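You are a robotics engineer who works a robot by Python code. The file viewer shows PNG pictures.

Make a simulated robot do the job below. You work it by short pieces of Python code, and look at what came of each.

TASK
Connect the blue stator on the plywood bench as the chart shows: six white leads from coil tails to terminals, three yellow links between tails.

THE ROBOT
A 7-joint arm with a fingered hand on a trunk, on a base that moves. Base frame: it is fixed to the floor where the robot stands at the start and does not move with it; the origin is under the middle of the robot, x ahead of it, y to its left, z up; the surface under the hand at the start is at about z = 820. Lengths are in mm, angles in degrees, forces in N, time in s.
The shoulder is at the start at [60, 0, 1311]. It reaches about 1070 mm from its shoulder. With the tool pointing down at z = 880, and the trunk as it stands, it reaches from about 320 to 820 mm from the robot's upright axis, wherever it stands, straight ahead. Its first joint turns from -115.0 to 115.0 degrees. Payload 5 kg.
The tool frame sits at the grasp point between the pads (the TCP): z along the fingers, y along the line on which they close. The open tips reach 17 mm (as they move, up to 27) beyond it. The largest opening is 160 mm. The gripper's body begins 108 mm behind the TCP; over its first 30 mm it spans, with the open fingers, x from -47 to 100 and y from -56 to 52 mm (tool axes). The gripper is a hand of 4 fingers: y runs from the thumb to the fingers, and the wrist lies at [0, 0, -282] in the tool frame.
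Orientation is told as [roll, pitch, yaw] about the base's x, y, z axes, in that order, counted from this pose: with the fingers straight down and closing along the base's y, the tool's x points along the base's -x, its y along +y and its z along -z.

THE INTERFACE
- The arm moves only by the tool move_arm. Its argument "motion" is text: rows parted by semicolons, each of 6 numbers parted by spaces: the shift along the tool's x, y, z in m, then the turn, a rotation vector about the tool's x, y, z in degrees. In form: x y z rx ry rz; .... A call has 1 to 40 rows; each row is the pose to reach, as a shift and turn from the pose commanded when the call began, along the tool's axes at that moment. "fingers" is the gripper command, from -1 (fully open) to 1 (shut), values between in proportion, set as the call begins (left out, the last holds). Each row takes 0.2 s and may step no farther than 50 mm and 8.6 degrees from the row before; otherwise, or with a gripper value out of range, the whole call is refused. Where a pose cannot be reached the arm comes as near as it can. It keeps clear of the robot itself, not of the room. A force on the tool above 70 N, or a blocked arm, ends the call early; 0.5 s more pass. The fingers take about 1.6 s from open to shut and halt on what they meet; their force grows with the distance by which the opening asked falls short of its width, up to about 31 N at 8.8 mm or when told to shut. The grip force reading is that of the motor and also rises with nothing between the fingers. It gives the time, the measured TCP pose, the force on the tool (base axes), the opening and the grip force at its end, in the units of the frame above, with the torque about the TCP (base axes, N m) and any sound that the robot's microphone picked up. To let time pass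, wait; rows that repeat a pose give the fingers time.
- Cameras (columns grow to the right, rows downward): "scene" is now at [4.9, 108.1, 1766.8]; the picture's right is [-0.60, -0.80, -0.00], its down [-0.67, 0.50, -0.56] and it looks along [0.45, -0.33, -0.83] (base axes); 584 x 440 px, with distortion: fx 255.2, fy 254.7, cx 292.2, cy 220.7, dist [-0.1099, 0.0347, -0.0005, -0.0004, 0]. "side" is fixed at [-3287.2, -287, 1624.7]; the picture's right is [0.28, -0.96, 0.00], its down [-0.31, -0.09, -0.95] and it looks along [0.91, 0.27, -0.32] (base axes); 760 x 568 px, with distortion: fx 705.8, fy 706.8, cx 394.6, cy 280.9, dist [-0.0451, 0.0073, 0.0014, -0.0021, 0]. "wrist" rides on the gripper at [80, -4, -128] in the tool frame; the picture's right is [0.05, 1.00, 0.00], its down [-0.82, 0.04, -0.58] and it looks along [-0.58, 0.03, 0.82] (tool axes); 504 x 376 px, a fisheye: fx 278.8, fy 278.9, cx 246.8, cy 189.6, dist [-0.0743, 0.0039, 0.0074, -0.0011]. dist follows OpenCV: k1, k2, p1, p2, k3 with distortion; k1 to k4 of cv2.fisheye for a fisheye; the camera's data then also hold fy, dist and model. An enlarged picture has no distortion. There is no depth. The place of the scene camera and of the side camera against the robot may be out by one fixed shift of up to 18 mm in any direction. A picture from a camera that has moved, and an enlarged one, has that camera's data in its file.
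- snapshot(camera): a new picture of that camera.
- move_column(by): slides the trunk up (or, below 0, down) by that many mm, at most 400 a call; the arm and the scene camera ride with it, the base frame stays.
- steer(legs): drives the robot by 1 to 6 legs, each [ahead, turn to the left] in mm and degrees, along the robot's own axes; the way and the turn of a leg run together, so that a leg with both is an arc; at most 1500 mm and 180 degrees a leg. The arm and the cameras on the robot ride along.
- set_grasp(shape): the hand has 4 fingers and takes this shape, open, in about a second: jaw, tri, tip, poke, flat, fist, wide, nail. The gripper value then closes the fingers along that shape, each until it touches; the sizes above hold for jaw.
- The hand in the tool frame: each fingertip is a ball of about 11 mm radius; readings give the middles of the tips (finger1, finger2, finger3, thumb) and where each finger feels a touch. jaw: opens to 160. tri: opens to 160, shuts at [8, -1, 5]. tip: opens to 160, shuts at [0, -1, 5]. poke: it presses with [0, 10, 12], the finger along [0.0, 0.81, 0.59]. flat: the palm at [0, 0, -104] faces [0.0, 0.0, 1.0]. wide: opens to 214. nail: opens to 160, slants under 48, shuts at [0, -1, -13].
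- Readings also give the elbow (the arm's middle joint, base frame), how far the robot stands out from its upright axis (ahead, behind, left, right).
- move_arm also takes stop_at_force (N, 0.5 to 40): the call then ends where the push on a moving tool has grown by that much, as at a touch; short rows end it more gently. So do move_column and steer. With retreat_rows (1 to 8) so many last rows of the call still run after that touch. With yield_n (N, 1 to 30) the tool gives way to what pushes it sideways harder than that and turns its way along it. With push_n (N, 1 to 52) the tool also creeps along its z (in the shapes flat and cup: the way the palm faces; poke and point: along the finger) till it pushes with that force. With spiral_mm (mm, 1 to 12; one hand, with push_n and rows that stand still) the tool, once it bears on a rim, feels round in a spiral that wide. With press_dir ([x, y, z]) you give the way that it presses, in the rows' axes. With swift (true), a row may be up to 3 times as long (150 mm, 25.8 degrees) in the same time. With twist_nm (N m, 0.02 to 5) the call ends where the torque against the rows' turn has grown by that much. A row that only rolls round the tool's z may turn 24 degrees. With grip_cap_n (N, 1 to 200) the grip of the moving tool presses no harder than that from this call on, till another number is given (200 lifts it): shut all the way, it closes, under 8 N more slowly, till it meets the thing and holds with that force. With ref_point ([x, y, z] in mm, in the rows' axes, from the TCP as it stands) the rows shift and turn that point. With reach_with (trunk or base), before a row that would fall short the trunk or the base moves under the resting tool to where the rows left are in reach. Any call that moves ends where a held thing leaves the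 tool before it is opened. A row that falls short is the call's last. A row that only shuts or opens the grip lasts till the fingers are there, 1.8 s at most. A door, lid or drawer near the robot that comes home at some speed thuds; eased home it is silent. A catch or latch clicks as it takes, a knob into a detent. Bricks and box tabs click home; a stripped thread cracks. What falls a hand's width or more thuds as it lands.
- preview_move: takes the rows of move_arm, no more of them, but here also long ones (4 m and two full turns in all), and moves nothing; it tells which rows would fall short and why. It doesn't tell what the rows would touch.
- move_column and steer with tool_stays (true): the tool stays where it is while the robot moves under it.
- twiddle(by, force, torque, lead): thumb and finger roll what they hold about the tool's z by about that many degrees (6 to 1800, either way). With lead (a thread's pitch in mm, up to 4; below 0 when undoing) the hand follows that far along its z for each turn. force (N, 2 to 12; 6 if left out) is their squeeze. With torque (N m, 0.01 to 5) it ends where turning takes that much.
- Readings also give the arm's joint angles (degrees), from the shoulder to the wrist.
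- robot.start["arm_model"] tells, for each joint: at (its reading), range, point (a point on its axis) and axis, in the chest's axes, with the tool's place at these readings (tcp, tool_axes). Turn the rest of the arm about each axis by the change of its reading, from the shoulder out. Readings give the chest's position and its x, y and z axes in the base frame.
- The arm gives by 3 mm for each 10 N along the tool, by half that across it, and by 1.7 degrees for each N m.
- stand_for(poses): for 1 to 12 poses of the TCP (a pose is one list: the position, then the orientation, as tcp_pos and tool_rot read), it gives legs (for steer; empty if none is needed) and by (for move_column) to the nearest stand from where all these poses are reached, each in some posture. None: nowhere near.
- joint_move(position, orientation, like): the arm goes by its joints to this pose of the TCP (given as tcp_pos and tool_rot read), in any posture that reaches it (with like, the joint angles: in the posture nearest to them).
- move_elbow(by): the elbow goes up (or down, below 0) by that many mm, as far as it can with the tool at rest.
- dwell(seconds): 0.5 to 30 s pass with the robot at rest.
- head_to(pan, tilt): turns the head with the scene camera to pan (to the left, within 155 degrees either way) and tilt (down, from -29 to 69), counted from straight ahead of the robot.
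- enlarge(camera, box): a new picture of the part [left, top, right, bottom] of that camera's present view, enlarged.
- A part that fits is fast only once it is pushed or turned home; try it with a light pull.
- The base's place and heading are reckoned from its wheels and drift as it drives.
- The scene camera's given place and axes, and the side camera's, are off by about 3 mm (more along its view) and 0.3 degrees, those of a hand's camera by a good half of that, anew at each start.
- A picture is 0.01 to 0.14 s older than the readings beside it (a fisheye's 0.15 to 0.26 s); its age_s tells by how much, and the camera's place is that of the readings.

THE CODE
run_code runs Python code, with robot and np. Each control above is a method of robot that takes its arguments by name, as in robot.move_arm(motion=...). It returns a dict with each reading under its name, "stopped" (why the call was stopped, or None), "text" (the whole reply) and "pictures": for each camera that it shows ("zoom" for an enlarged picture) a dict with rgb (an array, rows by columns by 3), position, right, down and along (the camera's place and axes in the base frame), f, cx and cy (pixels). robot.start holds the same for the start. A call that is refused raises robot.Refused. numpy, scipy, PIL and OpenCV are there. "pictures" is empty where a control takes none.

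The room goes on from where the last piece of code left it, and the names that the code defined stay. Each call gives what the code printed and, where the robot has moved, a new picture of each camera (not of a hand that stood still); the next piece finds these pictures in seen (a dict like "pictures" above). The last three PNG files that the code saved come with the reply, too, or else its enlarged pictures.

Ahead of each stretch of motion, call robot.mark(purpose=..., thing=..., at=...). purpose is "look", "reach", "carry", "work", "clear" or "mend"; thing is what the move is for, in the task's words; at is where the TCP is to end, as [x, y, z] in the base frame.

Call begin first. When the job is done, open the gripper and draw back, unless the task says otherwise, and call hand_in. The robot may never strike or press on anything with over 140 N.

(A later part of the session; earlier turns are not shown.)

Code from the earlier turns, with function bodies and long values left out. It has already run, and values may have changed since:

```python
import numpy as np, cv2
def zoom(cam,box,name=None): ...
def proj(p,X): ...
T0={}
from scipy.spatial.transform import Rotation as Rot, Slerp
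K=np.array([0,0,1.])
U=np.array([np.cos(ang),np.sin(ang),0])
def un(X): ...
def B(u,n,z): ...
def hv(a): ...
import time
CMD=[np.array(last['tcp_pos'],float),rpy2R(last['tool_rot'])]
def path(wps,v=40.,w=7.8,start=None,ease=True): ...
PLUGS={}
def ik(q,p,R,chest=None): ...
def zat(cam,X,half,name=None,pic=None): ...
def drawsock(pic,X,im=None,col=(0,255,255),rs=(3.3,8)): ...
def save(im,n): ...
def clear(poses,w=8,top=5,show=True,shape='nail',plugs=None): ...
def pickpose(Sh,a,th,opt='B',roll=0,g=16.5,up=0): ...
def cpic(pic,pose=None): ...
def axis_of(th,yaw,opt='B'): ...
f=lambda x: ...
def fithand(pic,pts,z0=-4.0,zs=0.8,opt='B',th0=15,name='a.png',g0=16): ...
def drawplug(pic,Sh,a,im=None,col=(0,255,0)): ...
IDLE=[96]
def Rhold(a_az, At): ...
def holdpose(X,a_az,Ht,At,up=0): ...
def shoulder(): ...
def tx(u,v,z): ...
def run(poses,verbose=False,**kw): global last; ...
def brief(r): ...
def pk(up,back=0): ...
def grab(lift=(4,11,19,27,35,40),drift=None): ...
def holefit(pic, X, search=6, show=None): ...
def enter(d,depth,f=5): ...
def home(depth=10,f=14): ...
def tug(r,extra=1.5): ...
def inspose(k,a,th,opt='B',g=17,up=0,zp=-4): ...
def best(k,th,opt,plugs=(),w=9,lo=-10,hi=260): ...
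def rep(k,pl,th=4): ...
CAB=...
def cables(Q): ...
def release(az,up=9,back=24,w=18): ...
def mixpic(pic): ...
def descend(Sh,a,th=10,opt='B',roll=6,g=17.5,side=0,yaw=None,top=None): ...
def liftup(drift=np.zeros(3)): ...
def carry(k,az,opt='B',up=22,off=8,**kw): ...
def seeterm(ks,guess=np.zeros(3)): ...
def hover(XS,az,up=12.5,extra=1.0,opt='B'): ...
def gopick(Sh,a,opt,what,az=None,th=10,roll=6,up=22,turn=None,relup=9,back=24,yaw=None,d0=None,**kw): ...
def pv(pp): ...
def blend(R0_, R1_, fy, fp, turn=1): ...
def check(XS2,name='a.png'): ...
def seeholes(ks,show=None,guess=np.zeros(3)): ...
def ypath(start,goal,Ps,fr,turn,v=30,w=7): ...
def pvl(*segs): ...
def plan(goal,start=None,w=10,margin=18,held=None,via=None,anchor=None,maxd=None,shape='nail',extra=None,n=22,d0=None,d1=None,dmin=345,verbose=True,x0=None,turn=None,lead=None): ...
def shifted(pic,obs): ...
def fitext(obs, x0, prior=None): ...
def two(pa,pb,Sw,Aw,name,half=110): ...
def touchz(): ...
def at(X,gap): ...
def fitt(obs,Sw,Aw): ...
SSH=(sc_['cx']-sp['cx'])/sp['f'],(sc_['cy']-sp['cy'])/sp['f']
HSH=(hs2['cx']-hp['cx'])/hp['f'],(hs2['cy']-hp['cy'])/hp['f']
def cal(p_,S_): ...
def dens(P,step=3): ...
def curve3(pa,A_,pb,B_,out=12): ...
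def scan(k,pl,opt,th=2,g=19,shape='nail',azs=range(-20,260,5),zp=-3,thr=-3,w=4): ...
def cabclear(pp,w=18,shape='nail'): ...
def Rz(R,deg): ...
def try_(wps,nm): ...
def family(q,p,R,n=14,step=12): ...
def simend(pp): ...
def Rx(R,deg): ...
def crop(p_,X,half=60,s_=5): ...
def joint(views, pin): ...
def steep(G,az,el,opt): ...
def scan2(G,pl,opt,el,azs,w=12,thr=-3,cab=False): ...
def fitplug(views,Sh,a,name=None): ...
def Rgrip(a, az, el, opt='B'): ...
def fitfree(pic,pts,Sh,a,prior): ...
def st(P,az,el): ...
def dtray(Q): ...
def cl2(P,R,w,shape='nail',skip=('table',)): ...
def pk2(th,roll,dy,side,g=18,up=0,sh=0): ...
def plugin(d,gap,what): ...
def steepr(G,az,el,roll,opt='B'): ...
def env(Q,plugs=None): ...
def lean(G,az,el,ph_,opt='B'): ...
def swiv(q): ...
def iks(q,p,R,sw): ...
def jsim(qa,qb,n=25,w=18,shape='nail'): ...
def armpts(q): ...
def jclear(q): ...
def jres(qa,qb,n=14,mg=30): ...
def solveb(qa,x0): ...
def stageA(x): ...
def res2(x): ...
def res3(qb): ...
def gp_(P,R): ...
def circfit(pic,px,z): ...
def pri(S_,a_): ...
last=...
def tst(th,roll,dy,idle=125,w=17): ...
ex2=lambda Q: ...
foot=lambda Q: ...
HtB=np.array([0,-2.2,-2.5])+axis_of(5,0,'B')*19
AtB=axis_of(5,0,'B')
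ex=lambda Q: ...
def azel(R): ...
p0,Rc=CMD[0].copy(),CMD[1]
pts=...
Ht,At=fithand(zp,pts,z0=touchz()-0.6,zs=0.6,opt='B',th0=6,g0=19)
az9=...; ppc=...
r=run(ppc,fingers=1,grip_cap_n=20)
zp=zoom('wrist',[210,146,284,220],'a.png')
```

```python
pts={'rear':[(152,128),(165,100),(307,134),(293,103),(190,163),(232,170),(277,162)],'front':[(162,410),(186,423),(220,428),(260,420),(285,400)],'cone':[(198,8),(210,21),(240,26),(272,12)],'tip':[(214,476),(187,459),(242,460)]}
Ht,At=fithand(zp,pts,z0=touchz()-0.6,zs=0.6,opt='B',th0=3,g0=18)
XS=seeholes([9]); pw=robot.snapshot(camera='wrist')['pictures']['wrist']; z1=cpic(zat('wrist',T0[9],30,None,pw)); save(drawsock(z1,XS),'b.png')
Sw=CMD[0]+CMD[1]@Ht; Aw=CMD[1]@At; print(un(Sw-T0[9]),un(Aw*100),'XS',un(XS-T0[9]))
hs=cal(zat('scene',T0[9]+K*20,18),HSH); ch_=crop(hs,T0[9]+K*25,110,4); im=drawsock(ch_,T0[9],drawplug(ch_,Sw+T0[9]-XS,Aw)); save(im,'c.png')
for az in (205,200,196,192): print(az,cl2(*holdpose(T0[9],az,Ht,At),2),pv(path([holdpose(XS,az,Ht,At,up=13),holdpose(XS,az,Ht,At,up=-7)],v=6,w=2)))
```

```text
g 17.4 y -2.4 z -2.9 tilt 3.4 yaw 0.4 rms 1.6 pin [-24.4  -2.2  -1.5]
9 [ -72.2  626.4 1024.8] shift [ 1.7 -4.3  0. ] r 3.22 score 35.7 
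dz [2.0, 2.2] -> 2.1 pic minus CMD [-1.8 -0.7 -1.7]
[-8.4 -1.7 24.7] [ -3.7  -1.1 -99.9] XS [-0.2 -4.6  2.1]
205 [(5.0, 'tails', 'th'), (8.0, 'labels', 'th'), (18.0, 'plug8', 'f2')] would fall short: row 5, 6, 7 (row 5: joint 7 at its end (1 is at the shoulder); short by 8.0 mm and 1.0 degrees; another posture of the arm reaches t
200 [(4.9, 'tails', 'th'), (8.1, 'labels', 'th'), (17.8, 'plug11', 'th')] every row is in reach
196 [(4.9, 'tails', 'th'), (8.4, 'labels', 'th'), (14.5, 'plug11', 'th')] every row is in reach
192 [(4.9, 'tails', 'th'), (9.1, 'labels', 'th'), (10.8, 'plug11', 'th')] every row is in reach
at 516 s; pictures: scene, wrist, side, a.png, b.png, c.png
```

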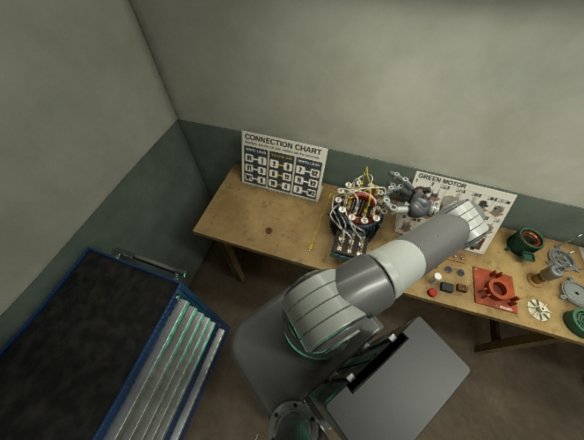

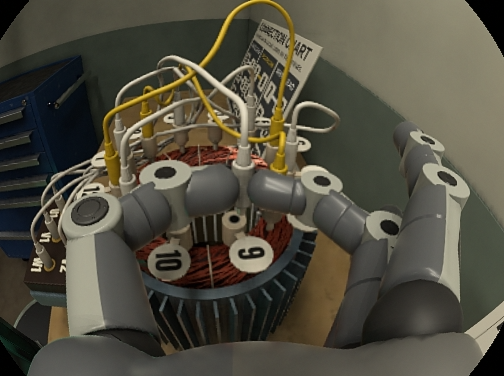

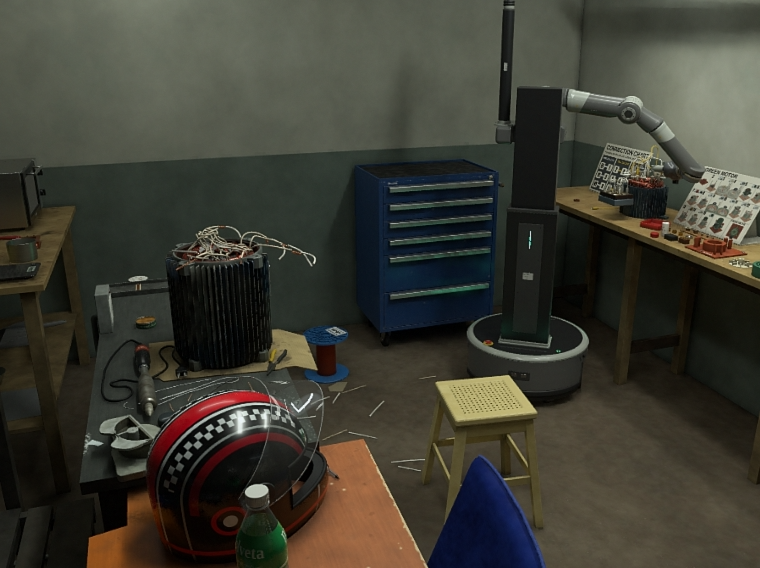

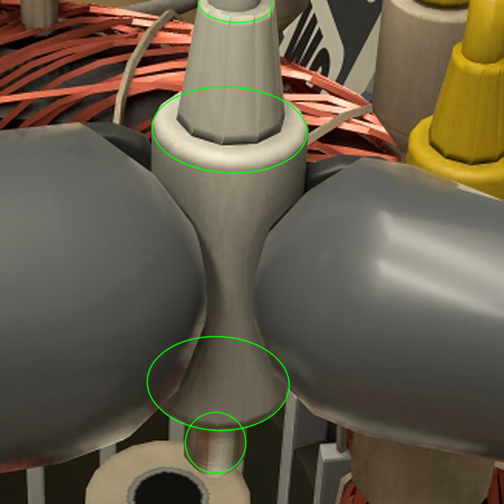

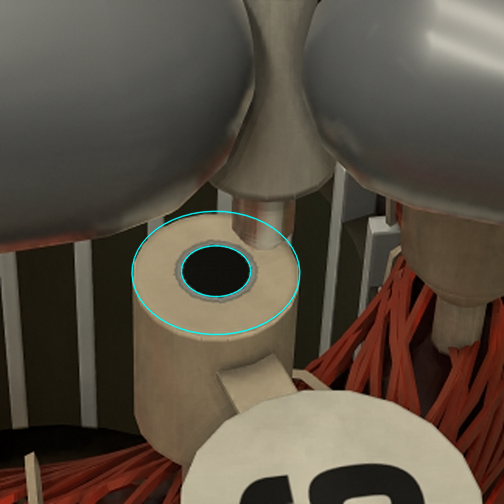

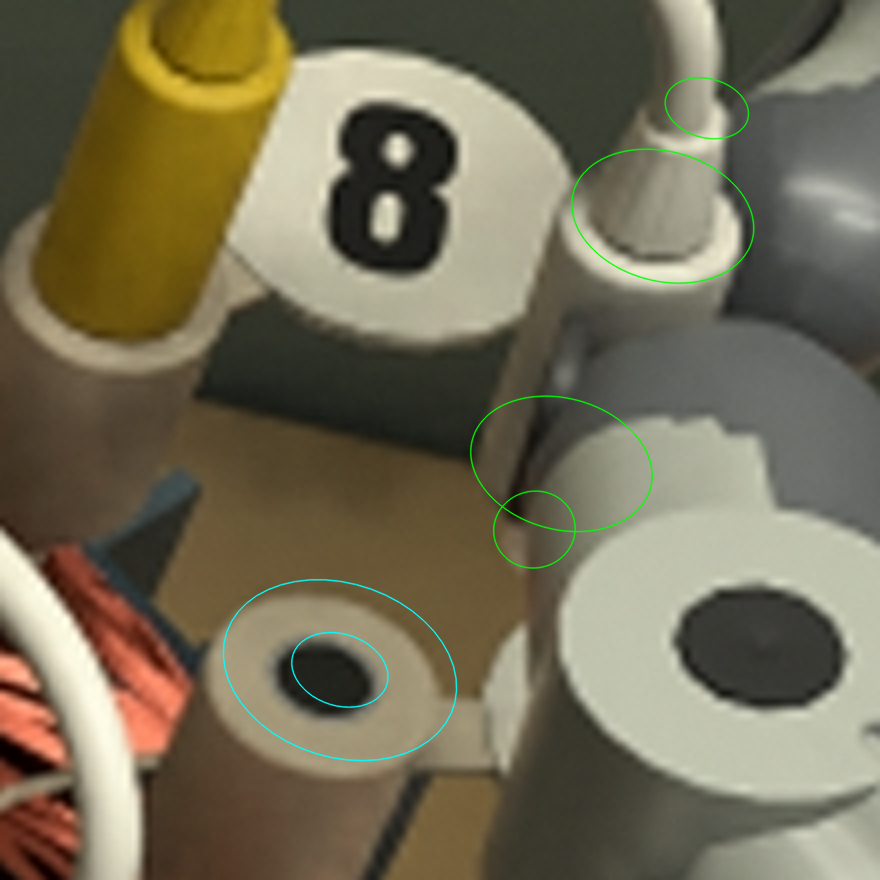

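```python
AZ=197
r=hover(XS,AZ,up=13.5,extra=1.5); d,gap=check(XS)
Sw=CMD[0]+CMD[1]@Ht; Aw=CMD[1]@At; off=T0[9]-XS
ss=cal(zat('side',T0[9]+K*15,14),SSH); cs_=crop(ss,T0[9]+K*18,100,4); im=drawsock(cs_,T0[9],drawplug(cs_,Sw+off,Aw)); save(np.hstack([cs_['rgb'],im]),'b.png')
hs=cal(zat('scene',T0[9]+K*20,18),HSH); ch_=crop(hs,T0[9]+K*18,100,4); im=drawsock(ch_,T0[9],drawplug(ch_,Sw+off,Aw)); save(np.hstack([ch_['rgb'],im]),'c.png')
```

```text
t 518.1 un [ -70.2  629.1 1056.3] err [ 1.2 -0.3 -1.2] rot [0.2 0.2 0.4] F [0.8, -0.5, 0.3] w 1.8 g 19.8 elbow [-213.  321. 1383.] q [  99.   84.   11.   63.  -84. -110.  161.] 
    ['touch: [-, [-1.1, 4.4, -3.0], -, [-0.7, -7.0, -2.5]]']
socket [ -74.1  626.1 1026.9] offset [ 0.   0.  -6.5]
at 518 s; pictures: scene, wrist, side, a.png, b.png, c.png
```

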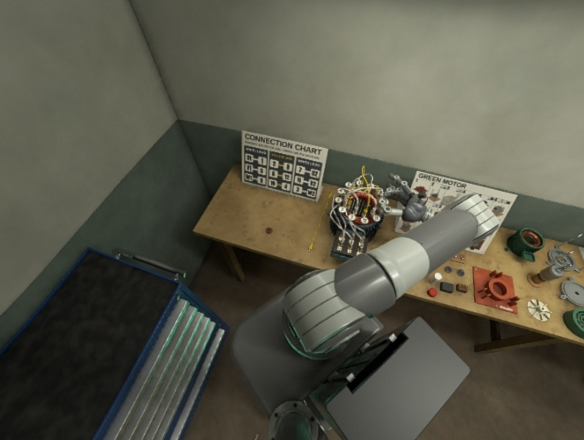

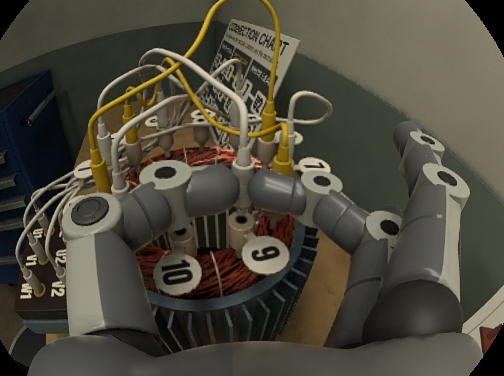

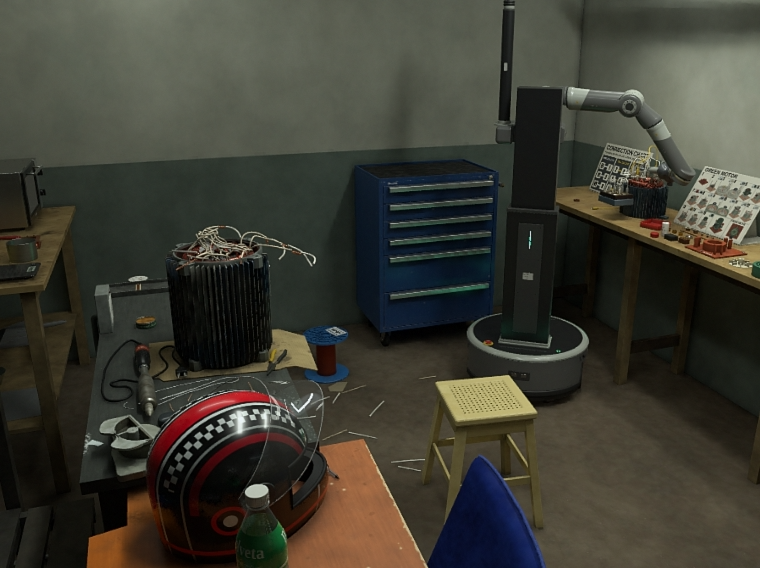

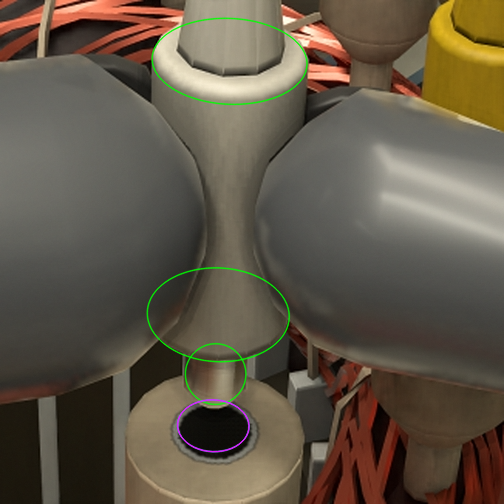

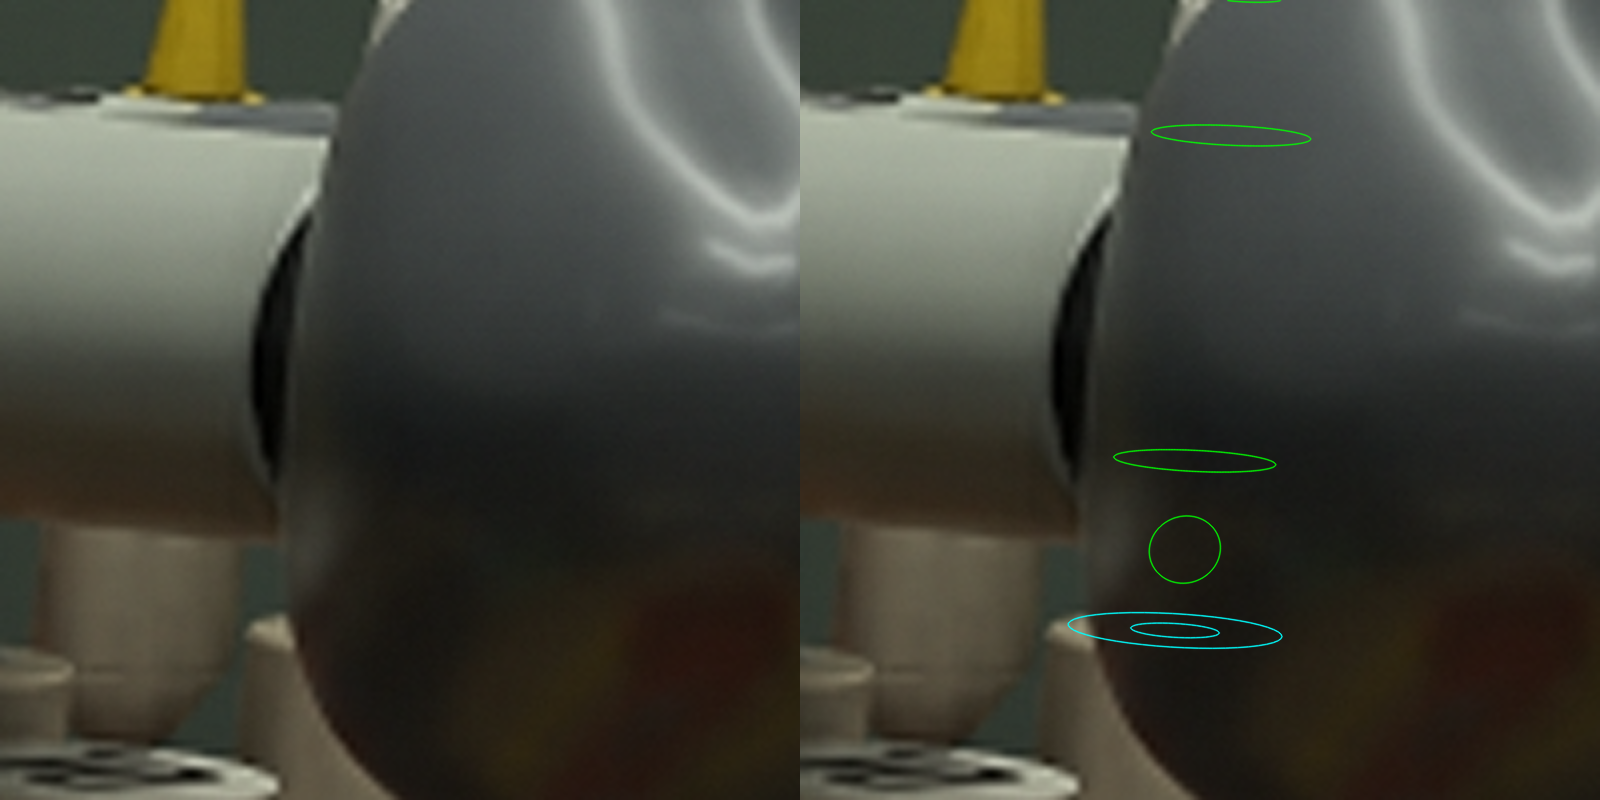

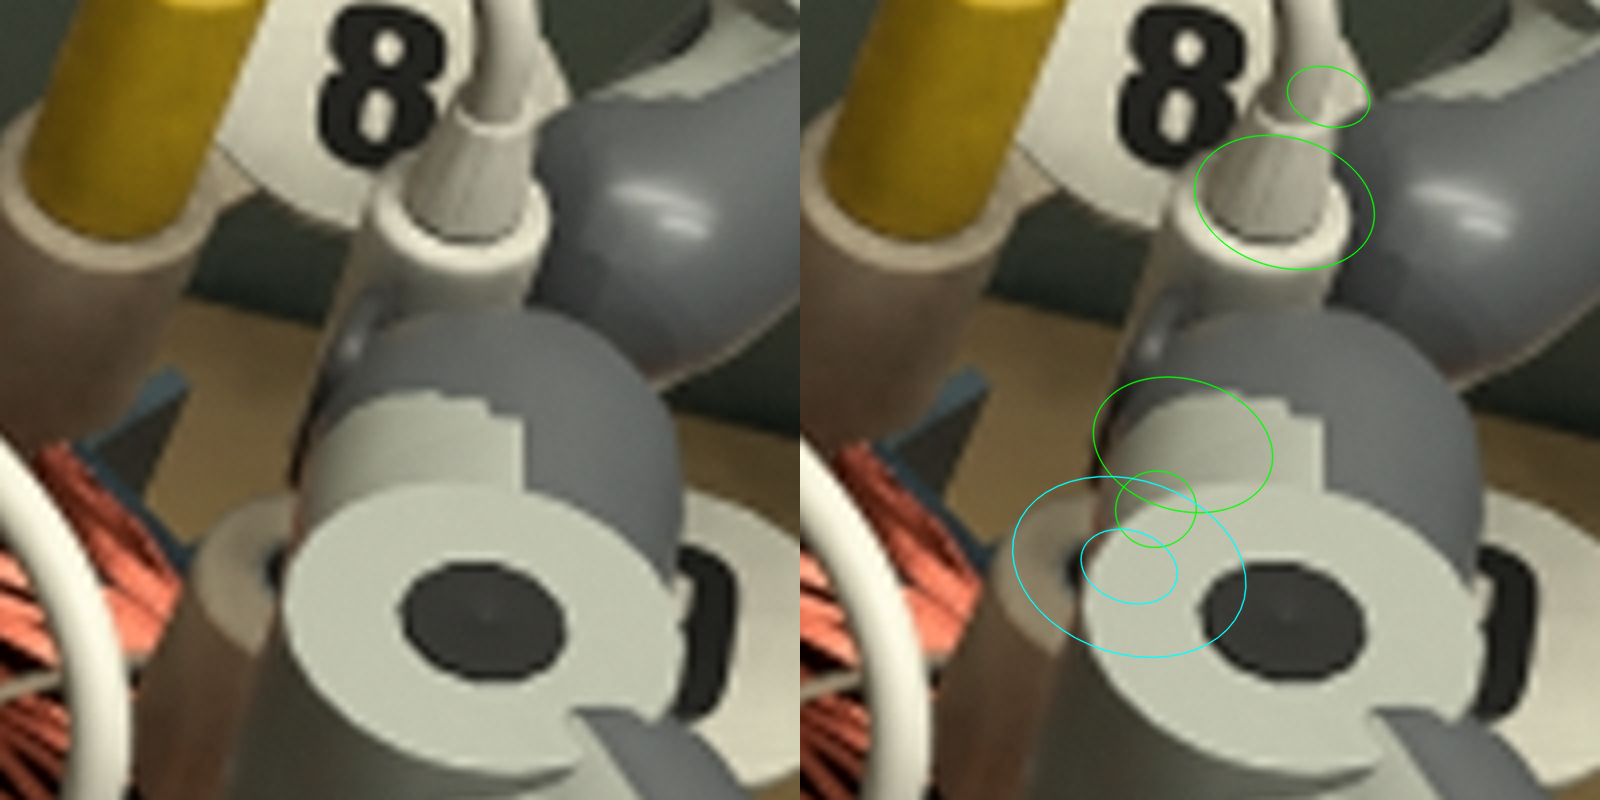

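```python
cb=cpic(zoom('wrist',[210,156,284,230])); pin=Sw+7*Aw
e=joint([(cb,pin,(-1,-5)),(ch_,pin,(2,-8))],pin)
print(pv([(CMD[0]-K*20,CMD[1])]))
r,ok=plugin(d-e*[1,1,0],gap+e[2],'white lead W1-9 into tail 9'); print(ok)
zp=zoom('wrist',[210,156,284,230],'a.png'); zh=zat('scene',B(20,600,1030),36,'b.png'); zs=zat('side',B(0,580,1050),36,'c.png')
```

```text
pin is off by [ 0.  -0.   0.7] res [ 0.1 -0.1  0.   0.1]
every row is in reach
t 520.8 un [ -71.5  630.2 1048.8] err [ 0.   0.7 -0. ] rot [0.2 0.2 0.2] F [-0.4, 0.5, -1.1] w 1.9 g 20.5 elbow [-214.  322. 1374.] q [  99.   86.   11.   62.  -84. -110.  161.] STOP stopped in row 11: the force on the tool changed by as much as was ask
    ['touch: [-, [-2.1, 5.1, -1.8], -, [-4.4, -6.8, -2.9]]']
went [-0.   0.  -8.7]
pin in by about 4.2
t 523.1 un [ -71.3  629.7 1040.9] err [0.2 0.2 3.9] rot [0.1 0.2 0.3] F [-0.5, 1.5, 8.9] w 1.0 g 20.0 elbow [-214.  323. 1366.] q [  99.   87.   11.   60.  -84. -111.  161.] 
    ['touch: [-, [-0.3, 4.6, -2.6], -, [-2.0, -7.0, -2.6]]', 'heard: snap']
went [  0.    0.  -11.8]
t 524.1 un [ -71.4  629.6 1041.1] err [ 0.1  0.2 -0.6] rot [ 0.2 -0.1 -0.2] F [-1.1, 2.7, -7.2] w 0.9 g 19.9 elbow [-214.  320. 1369.] q [  99.   86.   11.   61.  -84. -110.  160.] 
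    ['mean force: [0.26, 1.62, -5.74]', 'touch: [-, [-1.3, 5.4, -1.3], -, [-2.5, -7.0, -2.4]]']
True
at 524 s; pictures: scene, wrist, side, a.png, b.png, c.png
```

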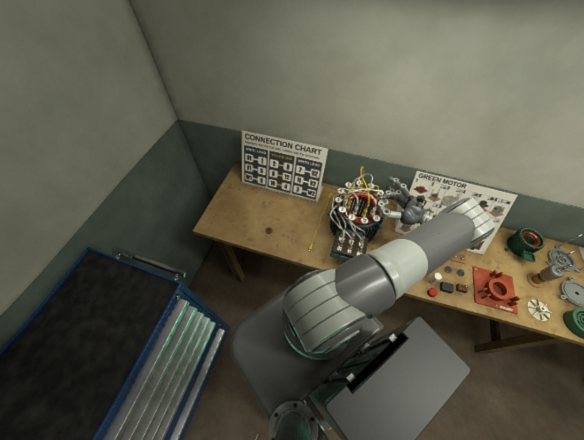

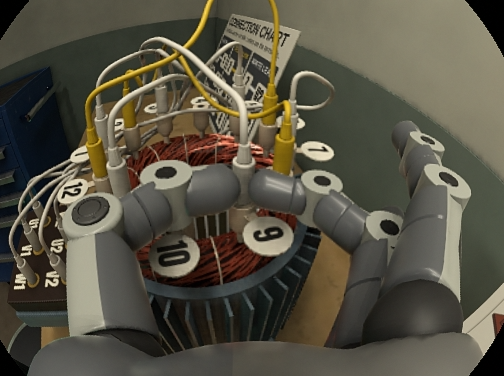

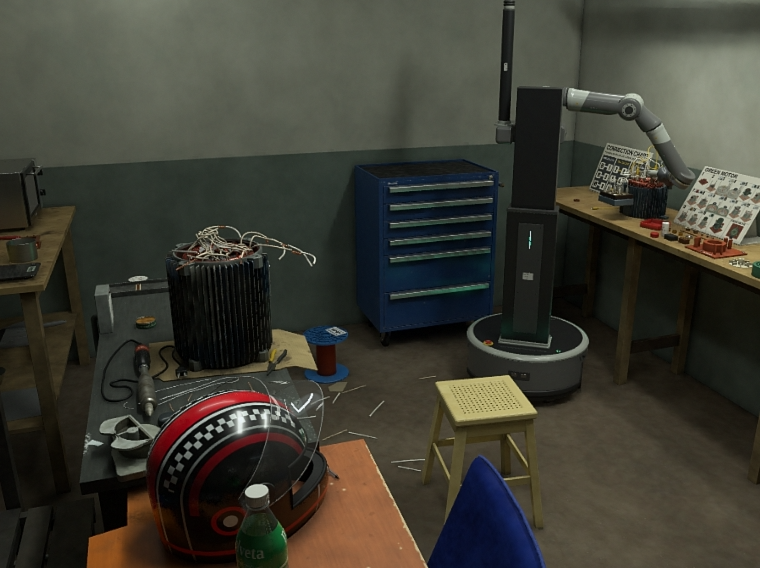

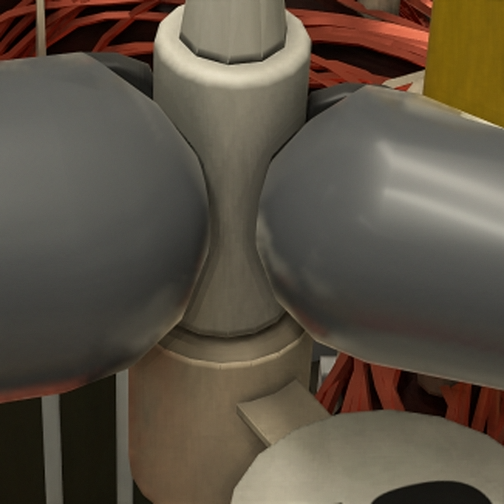

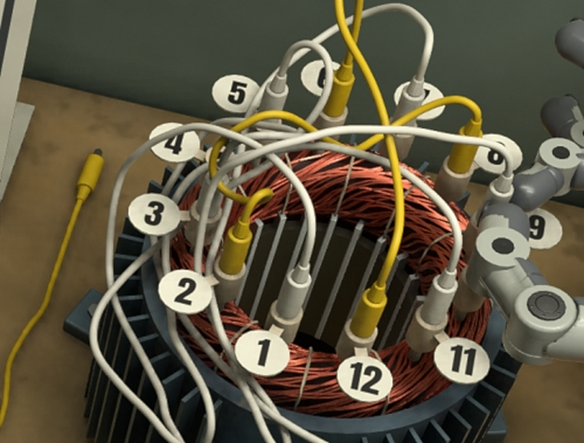

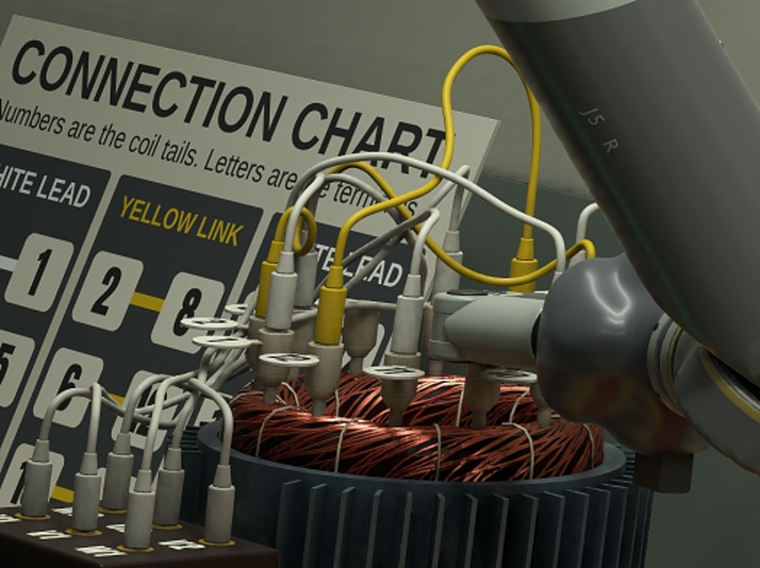

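```python
PLUGS[9]=1
zh=zat('scene',T0[4]+K*15,16); zhc=cal(zh,HSH); im=drawsock(zhc,T0[4]); save(cv2.resize(im,None,fx=1.7,fy=1.7,interpolation=cv2.INTER_CUBIC),'a.png')
zs=zat('side',T0[4]+K*25,16); zsc=cal(zs,SSH); save(cv2.resize(drawsock(zsc,T0[4]),None,fx=1.4,fy=1.4,interpolation=cv2.INTER_CUBIC),'b.png')
zw=zat('wrist',T0[4]+K*20,50); save(cv2.resize(drawsock(zw,T0[4]),None,fx=1.9,fy=1.9,interpolation=cv2.INTER_CUBIC),'c.png')
IDLE[0]=96
for opt in 'BA':
    for th in (3,8,14):
        o=[]
        for az in range(9,36,2):
            A_=axis_of(th,0,opt); Ht_=np.array([0,-2.2,-2.8])+A_*19; P,R=holdpose(T0[4],az,Ht_,A_); c=cl2(P,R,2)
            if c[0][0]>-1: o.append('%d:%.1f(%s-%s) d%.0f'%(az,*c[0],np.linalg.norm(un(P-282*R[:,2])-shoulder())))
        print(opt,th,' | '.join(o))
```

```text
B 3 17:3.1(labels-idle) d805 | 19:0.4(labels-idle) d798
B 8 15:2.8(plug5-th) d801 | 17:4.0(plug5-th) d794 | 19:2.6(labels-idle) d787 | 21:-0.1(labels-idle) d780
B 14 13:1.3(plug5-th) d794 | 15:2.5(plug5-th) d787 | 17:3.7(plug5-th) d780 | 19:4.9(plug5-th) d773 | 21:2.4(labels-idle) d766 | 23:-0.2(labels-idle) d759
A 3 23:1.5(labels-idle) d787 | 25:3.6(plug3-th) d780 | 27:2.4(plug3-th) d773 | 29:1.2(plug3-th) d765 | 31:-0.0(plug3-th) d758
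A 8 21:1.0(labels-idle) d783 | 23:3.7(labels-idle) d776 | 25:3.5(plug3-th) d769 | 27:2.3(plug3-th) d762 | 29:1.1(plug3-th) d754 | 31:-0.1(plug3-th) d747
A 14 19:0.8(labels-idle) d777 | 21:3.5(labels-idle) d770 | 23:4.4(plug3-th) d763 | 25:3.2(plug3-th) d755 | 27:2.0(plug3-th) d748 | 29:0.8(plug3-th) d741 | 31:-0.4(plug3-th) d733
at 524 s; pictures: a.png, b.png, c.png
```

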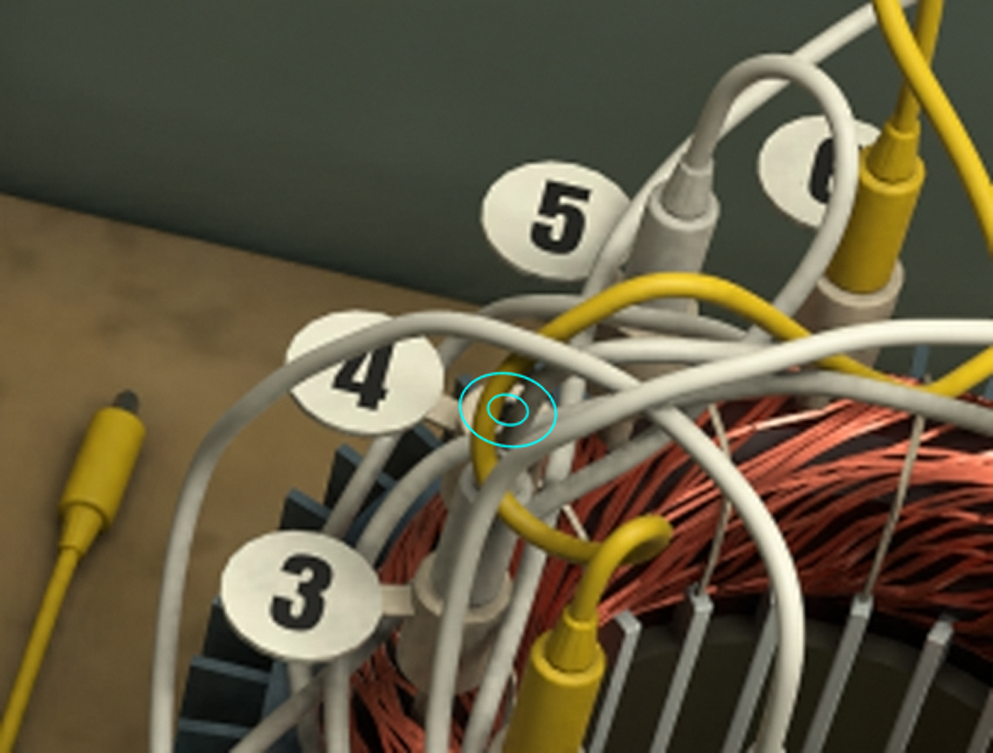

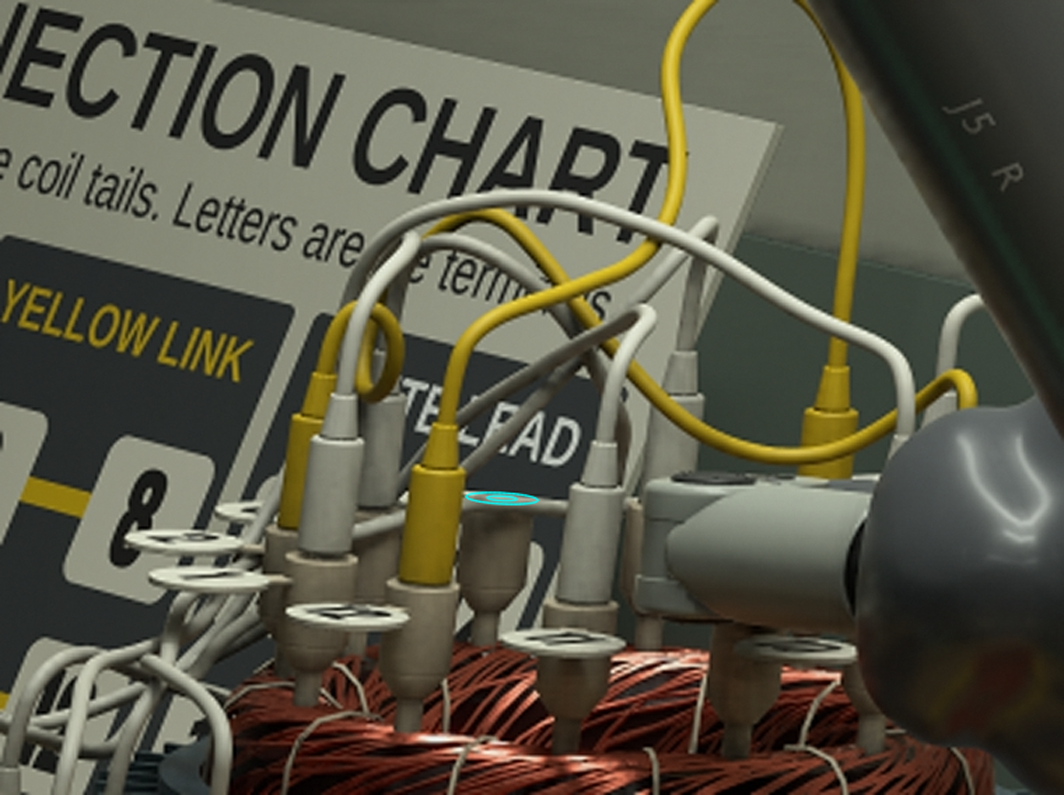

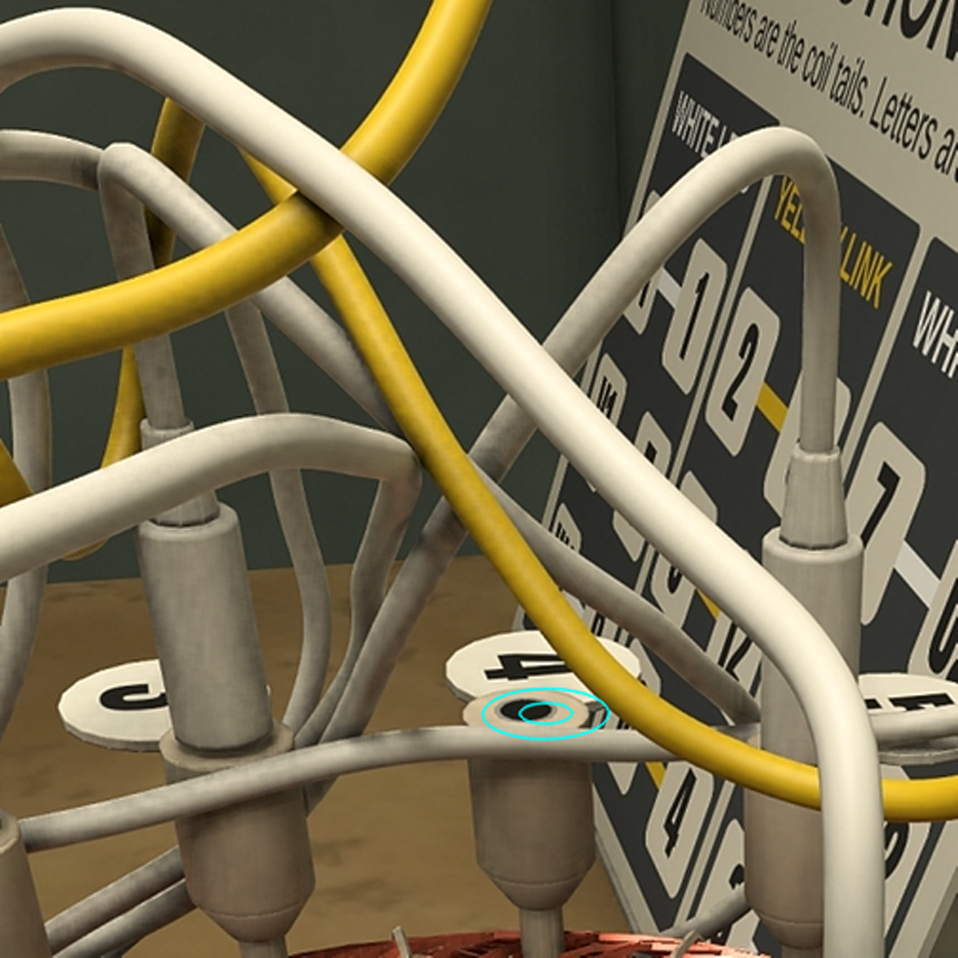

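```python
pw=robot.snapshot(camera='wrist')['pictures']['wrist']; zh=cal(zat('scene',B(20,600,1030),36),HSH); zs=cal(zat('side',B(0,580,1050),36),SSH)
c9=curve3(zh,[(503,178),(510,152),(490,138),(430,134),(370,130),(310,136),(260,152),(225,172),(208,200),(202,250)],zs,[(560,255),(555,230),(520,210),(470,185),(430,165),(380,155),(330,162),(300,185),(290,215)],12); print(c9.round().tolist())
cY=curve3(zh,[(378,290),(392,250),(399,200),(392,150),(378,90),(358,40),(343,0)],zs,[(338,268),(343,235),(365,213),(410,195),(440,180),(450,150),(447,100),(460,60)],8); print(cY.round().tolist())
CAB['9']=np.vstack([[(-74,631,1060)],c9[:,:3],[(55,555,1030),(30,500,1000),(-30,445,998),(-46,431,976)]])
CAB['Y12']=np.vstack([[(-24,542,1060)],cY[:,:3],[(25,655,1158),(27,675,1150),(20,685,1110),(15,681,1060)]])
im=pw['rgb'].copy(); im=cv2.resize(im,None,fx=2,fy=2)
for k,c in CAB.items():
    q=proj(pw,np.array([B(*x) for x in np.array(c)]))*2; cv2.polylines(im,[np.round(q).astype(np.int32)],False,(255,0,255) if k[0]=='Y' else (0,255,255),1)
save(im,'a.png')
IDLE[0]=98
for opt in 'BA':
    for el in (20,35,50,65):
        print('10',opt,el,scan2(T0[10]+K*20,PLUGS,opt,el,range(80,240,5),w=8,thr=1,cab=True))
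```

```text
[[-73.0, 626.0, 1068.0, 5.0], [-65.0, 631.0, 1079.0, 1.0], [-49.0, 628.0, 1085.0, 0.0], [-38.0, 621.0, 1089.0, 0.0], [-26.0, 611.0, 1095.0, 0.0], [-16.0, 603.0, 1101.0, 0.0], [-1.0, 597.0, 1105.0, 0.0], [13.0, 591.0, 1105.0, 0.0], [29.0, 584.0, 1103.0, 0.0], [43.0, 578.0, 1096.0, 0.0], [55.0, 576.0, 1084.0, 0.0], [61.0, 578.0, 1071.0, 1.0]]
[[-24.0, 542.0, 1060.0, 2.0], [-24.0, 548.0, 1081.0, 0.0], [-22.0, 568.0, 1089.0, 0.0], [-16.0, 591.0, 1092.0, 0.0], [-7.0, 610.0, 1098.0, 0.0], [3.0, 619.0, 1113.0, 0.0], [17.0, 625.0, 1131.0, 0.0], [28.0, 637.0, 1143.0, 1.0]]
10 B 20 80:2(plug1-th) c-20th | 105:1(plug1-th) c-3th | 195:2(plug11-th) c5th | 200:3(plug9-f2) c7th | 205:1(plug9-f2) c5f2
10 B 35 80:11(plug9-th) c-11th | 85:11(labels-f2) c-6th | 90:11(labels-f2) c-2th | 95:11(labels-f2) c-2th | 100:11(labels-f2) c-3th | 105:11(labels-f2) c-6th | 110:9(plug12-th) c-9th | 115:6(plug12-th) c-12th | 120:2(plug12-th) c-14th | 195:1(plug11-th) c3th | 200:2(plug9-f2) c5th
10 B 50 80:11(plug9-th) c-18th | 85:11(labels-f2) c-18th | 90:11(labels-f2) c-14th | 95:11(labels-f2) c-12th | 100:11(labels-f2) c-11th | 105:11(labels-f2) c-11th | 110:11(labels-f2) c-12th | 115:11(labels-f2) c-12th | 120:9(plug11-th) c-14th | 125:6(plug11-th) c-16th | 130:3(plug11-th) c-17th | 200:1(plug9-f2) c2th
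10 B 65 80:11(plug9-th) c-14th | 85:11(labels-f2) c-17th | 90:11(labels-f2) c-17th | 95:11(labels-f2) c-18th | 100:11(labels-f2) c-20th | 105:11(labels-f2) c-18th | 110:11(labels-f2) c-17th | 115:11(labels-f2) c-17th | 120:11(labels-f2) c-18th | 125:10(plug11-th) c-18th | 130:7(plug11-th) c-18th | 135:5(plug11-th) c-16th | 140:2(plug11-th) c-13th
10 A 20 200:3(plug11-f2) c6f2 | 205:2(plug9-th) c6th
10 A 35 200:2(plug11-f2) c4f2 | 205:1(plug9-th) c3th
10 A 50 90:7(plug6-idle) c-15idle | 95:10(plug6-idle) c-16idle | 100:4(plug3-idle) c-16idle
10 A 65 90:2(plug6-idle) c-15idle | 95:5(plug6-idle) c-17f2 | 100:6(plug5-idle) c-16f2
at 524 s; pictures: a.png
```

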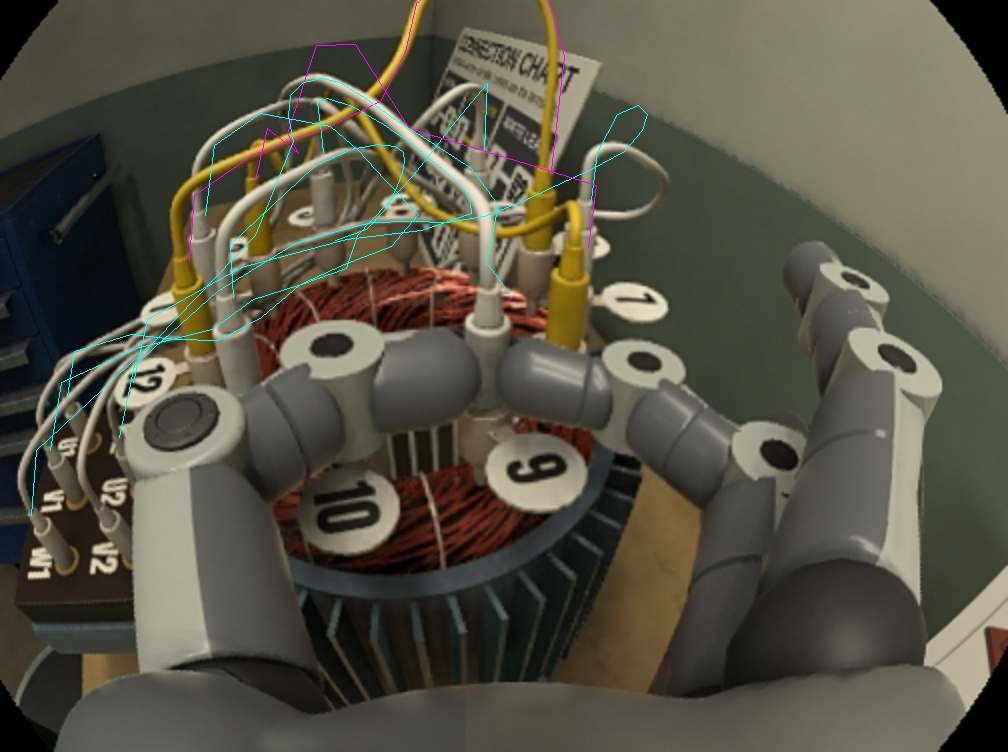

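```python
def wrap(q): q=np.array(q); q[4:]=(q[4:]+180)%360-180; return q
def sols_(P,R,sw=0,dz=0):
    out=[]; P=P+K*dz
    for j5,j6,j7 in [(0,60,0),(-90,90,-90),(90,90,90),(0,-60,0),(90,-90,90),(-90,-90,-90),(180,90,0),(180,-90,0)]:
        w_=P-282*R[:,2]; j1=-np.degrees(np.arctan2(w_[1],w_[0]-60))
        q,e=iks([j1,70,0,70,j5,j6,j7],P,R,sw); q=wrap(q)
        if e<1e-3 and not any(np.abs(q-o).max()<2 for o in out) and q[3]>0 and q[1]>-18 and abs(q[2])<147: out.append(q)
    return [o.round().astype(int).tolist() for o in out]
def nl(k,az,th,opt):
    A_=axis_of(th,0,opt); return holdpose(T0[k],az,np.array([0,-2.2,-2.8])+A_*19,A_)
SY=B(154.5,428,826); aY=hv(124)
for nm_,ps_,dz in [('pickB',pickpose(SY,aY,10,'B',6,g=19),0),('pickA',pickpose(SY,aY,10,'A',6,g=19),0),('4B th5',nl(4,17.5,5,'B'),100),('4B th12',nl(4,18,12,'B'),100),('4A th6',nl(4,24,6,'A'),0),
   ('4 tipB 30',steep(T0[4]+K*20,18,30,'B'),0),('hangL B',st((125,605,880),38,35),0),('hangL A',steep(B(125,605,880),38,45,'A'),0),('10 tipB 95',steep(T0[10]+K*20,95,35,'B'),0),('10 tipB 200',steep(T0[10]+K*20,200,30,'B'),0),('10 nailB',nl(10,196,6,'B'),0),('hangR B',st((-113,549,880),185,35),0)]:
    print(nm_,sols_(*ps_,0,dz),'| d',int(np.linalg.norm(un(ps_[0]-282*ps_[1][:,2])+[0,0,dz]-shoulder())))
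for opt in 'BA':
    for th,roll in ((6,6),(12,6)): IDLE[0]=125; print(opt,th,cl2(*pickpose(SY,aY,th,opt,roll,g=19),18))
IDLE[0]=98
for el in (20,30,40): print('4 tip',el,scan2(T0[4]+K*20,PLUGS,'B',el,range(5,40,2),w=8,thr=0,cab=True))
print('10 nail',scan(10,PLUGS,'B',th=6,azs=range(186,210,2)))
```

```text
pickB [[39, 70, 0, 101, -14, 24, 109], [39, 70, 0, 101, 179, -24, -59]] | d 558
pickA [[45, 69, 0, 103, 20, 21, -110], [45, 69, 0, 103, -149, -21, 81]] | d 547
4B th5 [[32, 88, 0, 37, -163, -167, 121], [32, 88, 0, 37, -137, 167, 147]] | d 765
4B th12 [[32, 81, 0, 45, -114, 147, 168], [32, 81, 0, 45, -175, -147, 107]] | d 751
4A th6 [[31, 100, 0, 27, -124, 149, -17], [31, 100, 0, 27, 179, -149, -74]] | d 777
4 tipB 30 [[34, 80, 0, 50, -82, 117, -167], [34, 80, 0, 50, 176, -117, 92]] | d 740
hangL B [[26, 89, 0, 57, -76, 88, -147], [26, 89, 0, 57, 156, -88, 85]] | d 723
hangL A [[28, 82, 0, 66, -67, 74, 37], [28, 82, 0, 66, 154, -74, -102]] | d 695
10 tipB 95 [[56, 50, 0, 131, -169, 65, -107], [56, 50, 0, 131, 47, -65, 108]] | d 395
10 tipB 200 [[91, 67, 0, 81, 30, 89, -85], [91, 67, 0, 81, -97, -89, 147]] | d 644
10 nailB [[94, 81, 0, 70, 31, 115, -102], [94, 81, 0, 70, -72, -115, 155]] | d 682
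hangR B [[97, 80, 0, 83, 48, 71, -90], [97, 80, 0, 83, -93, -71, 129]] | d 637
B 6 [(1.6, 'board', 'idle'), (17.9, 'stator', 'idle'), (50.5, 'plugU1', 'idle')]
B 12 [(0.1, 'board', 'idle'), (17.2, 'stator', 'idle'), (48.5, 'plugU1', 'idle')]
A 6 [(12.7, 'board', 'th'), (45.8, 'plugW2', 'palm'), (47.4, 'labels', 'wrist')]
A 12 [(13.3, 'board', 'th'), (31.2, 'labels', 'wrist'), (41.8, 'stator', 'palm')]
4 tip 20 11:0(plug5-th) c-13f2 | 13:1(plug5-th) c-12f2 | 15:2(plug5-th) c-12f2 | 17:3(plug5-th) c-11f2 | 19:3(plug5-th) c-10f2 | 21:3(plug3-f2) c-10f2 | 23:2(plug3-f2) c-9f2 | 25:1(plug3-f2) c-8f2 | 27:0(plug3-f2) c-8f2
4 tip 30 13:1(plug5-th) c-13f2 | 15:1(plug5-th) c-13f2 | 17:2(plug5-th) c-12f2 | 19:3(plug5-th) c-12f2 | 21:2(plug3-f2) c-11f2 | 23:2(plug3-f2) c-10f2 | 25:1(plug3-f2) c-10f2
4 tip 40 15:1(plug5-th) c-14f2 | 17:1(plug5-th) c-13f2 | 19:2(plug5-th) c-13f2 | 21:2(plug3-f2) c-12f2 | 23:1(plug3-f2) c-11f2
10 nail 188:-2(plug11-th) 190:-1(plug11-th) 192:1(plug11-th) 194:2(plug11-th) 196:3(plug11-th) 198:4(plug11-th) 200:2(labels-idle) 202:-1(labels-idle) 204:-3(labels-idle)
at 524 s; pictures: none, as the robot has not moved
```

```python
IDLE[0]=96; rel=release(AZ,up=9,back=24); clear(rel,16); IDLE[0]=125
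zh=cal(zat('scene',SY,20),HSH); save(zh['rgb'],'a.png')
pg=pickpose(SY,aY,9,'A',6,g=19,up=24)
legs={}
for ld in (-0.5,0.3):
    wp=plan(pg,start=rel[-1],w=18,extra=cables,d0=K+hv(AZ)*0.6,d1=-K,margin=26,lead=ld,turn=1,dmin=330)
    L=path(wp,start=rel[-1],v=38,w=7.8); legs[ld]=L; print(len(L)); clear(L,18); print(cabclear(L,18)); print(pvl(rel,L))
HtA=np.array([0,-2.2,-2.8])+axis_of(6,0,'A')*19; AtA=axis_of(6,0,'A')
def ycarry(start,Ht_,At_,az=24,bias=45):
    Rf=Rhold(az,At_); ax=hv(az-90)
    def pose(P,pitch,roll): return (B(*P),Rot.from_rotvec(ax*np.radians(pitch)).as_matrix()@Rf@Rot.from_rotvec([0,0,np.radians(roll)]).as_matrix())
    return pose
pose=ycarry(None,HtA,AtA)
for P,pi_,ro in [((0,0,0),60,45),((0,0,0),0,45),((0,0,0),-60,45),((0,0,0),0,-45)]: print(pi_,ro,azel(pose(P,pi_,ro)[1]))
```

```text
clear: plug9-f2 2@0, tails-th 4@0, plug11-th 8@0, labels-f2 8@2, plug8-f2 21@0
cost 80.8 mid [[-67.0, 517.0, 1137.0], [45.0, 425.0, 1119.0], [155.0, 422.0, 992.0]]
19
clear: board-th 2@18, table-th 25@18, plug9-f2 26@0, labels-th 31@0, plug11-th 31@0
24f2 35f2 48th 53id 43id 39id 29id 26id 25id 49id 72id 74th 64th 51th 46th 50th 42pa 27pa 21pa
every row is in reach
cost 82.5 mid [[-86.0, 534.0, 1162.0], [30.0, 467.0, 1148.0], [157.0, 450.0, 999.0]]
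20
clear: board-th 2@19, table-th 25@19, plug9-f2 25@0, labels-th 29@0, plug11-th 32@0
23f2 34f2 54f2 56id 56id 61id 34id 24id 27id 30id 36id 40id 35pa 36bo 33th 28th 38th 40pa 26pa 21pa
every row is in reach
60 45 zaz   24 el  66 yaz  252 yel  17
0 45 zaz   24 el   6 yaz  288 yel  45
-60 45 zaz   24 el -54 yaz  333 yel  25
0 -45 zaz   24 el   6 yaz  300 yel -45
at 524 s; pictures: scene, wrist, side, a.png
```

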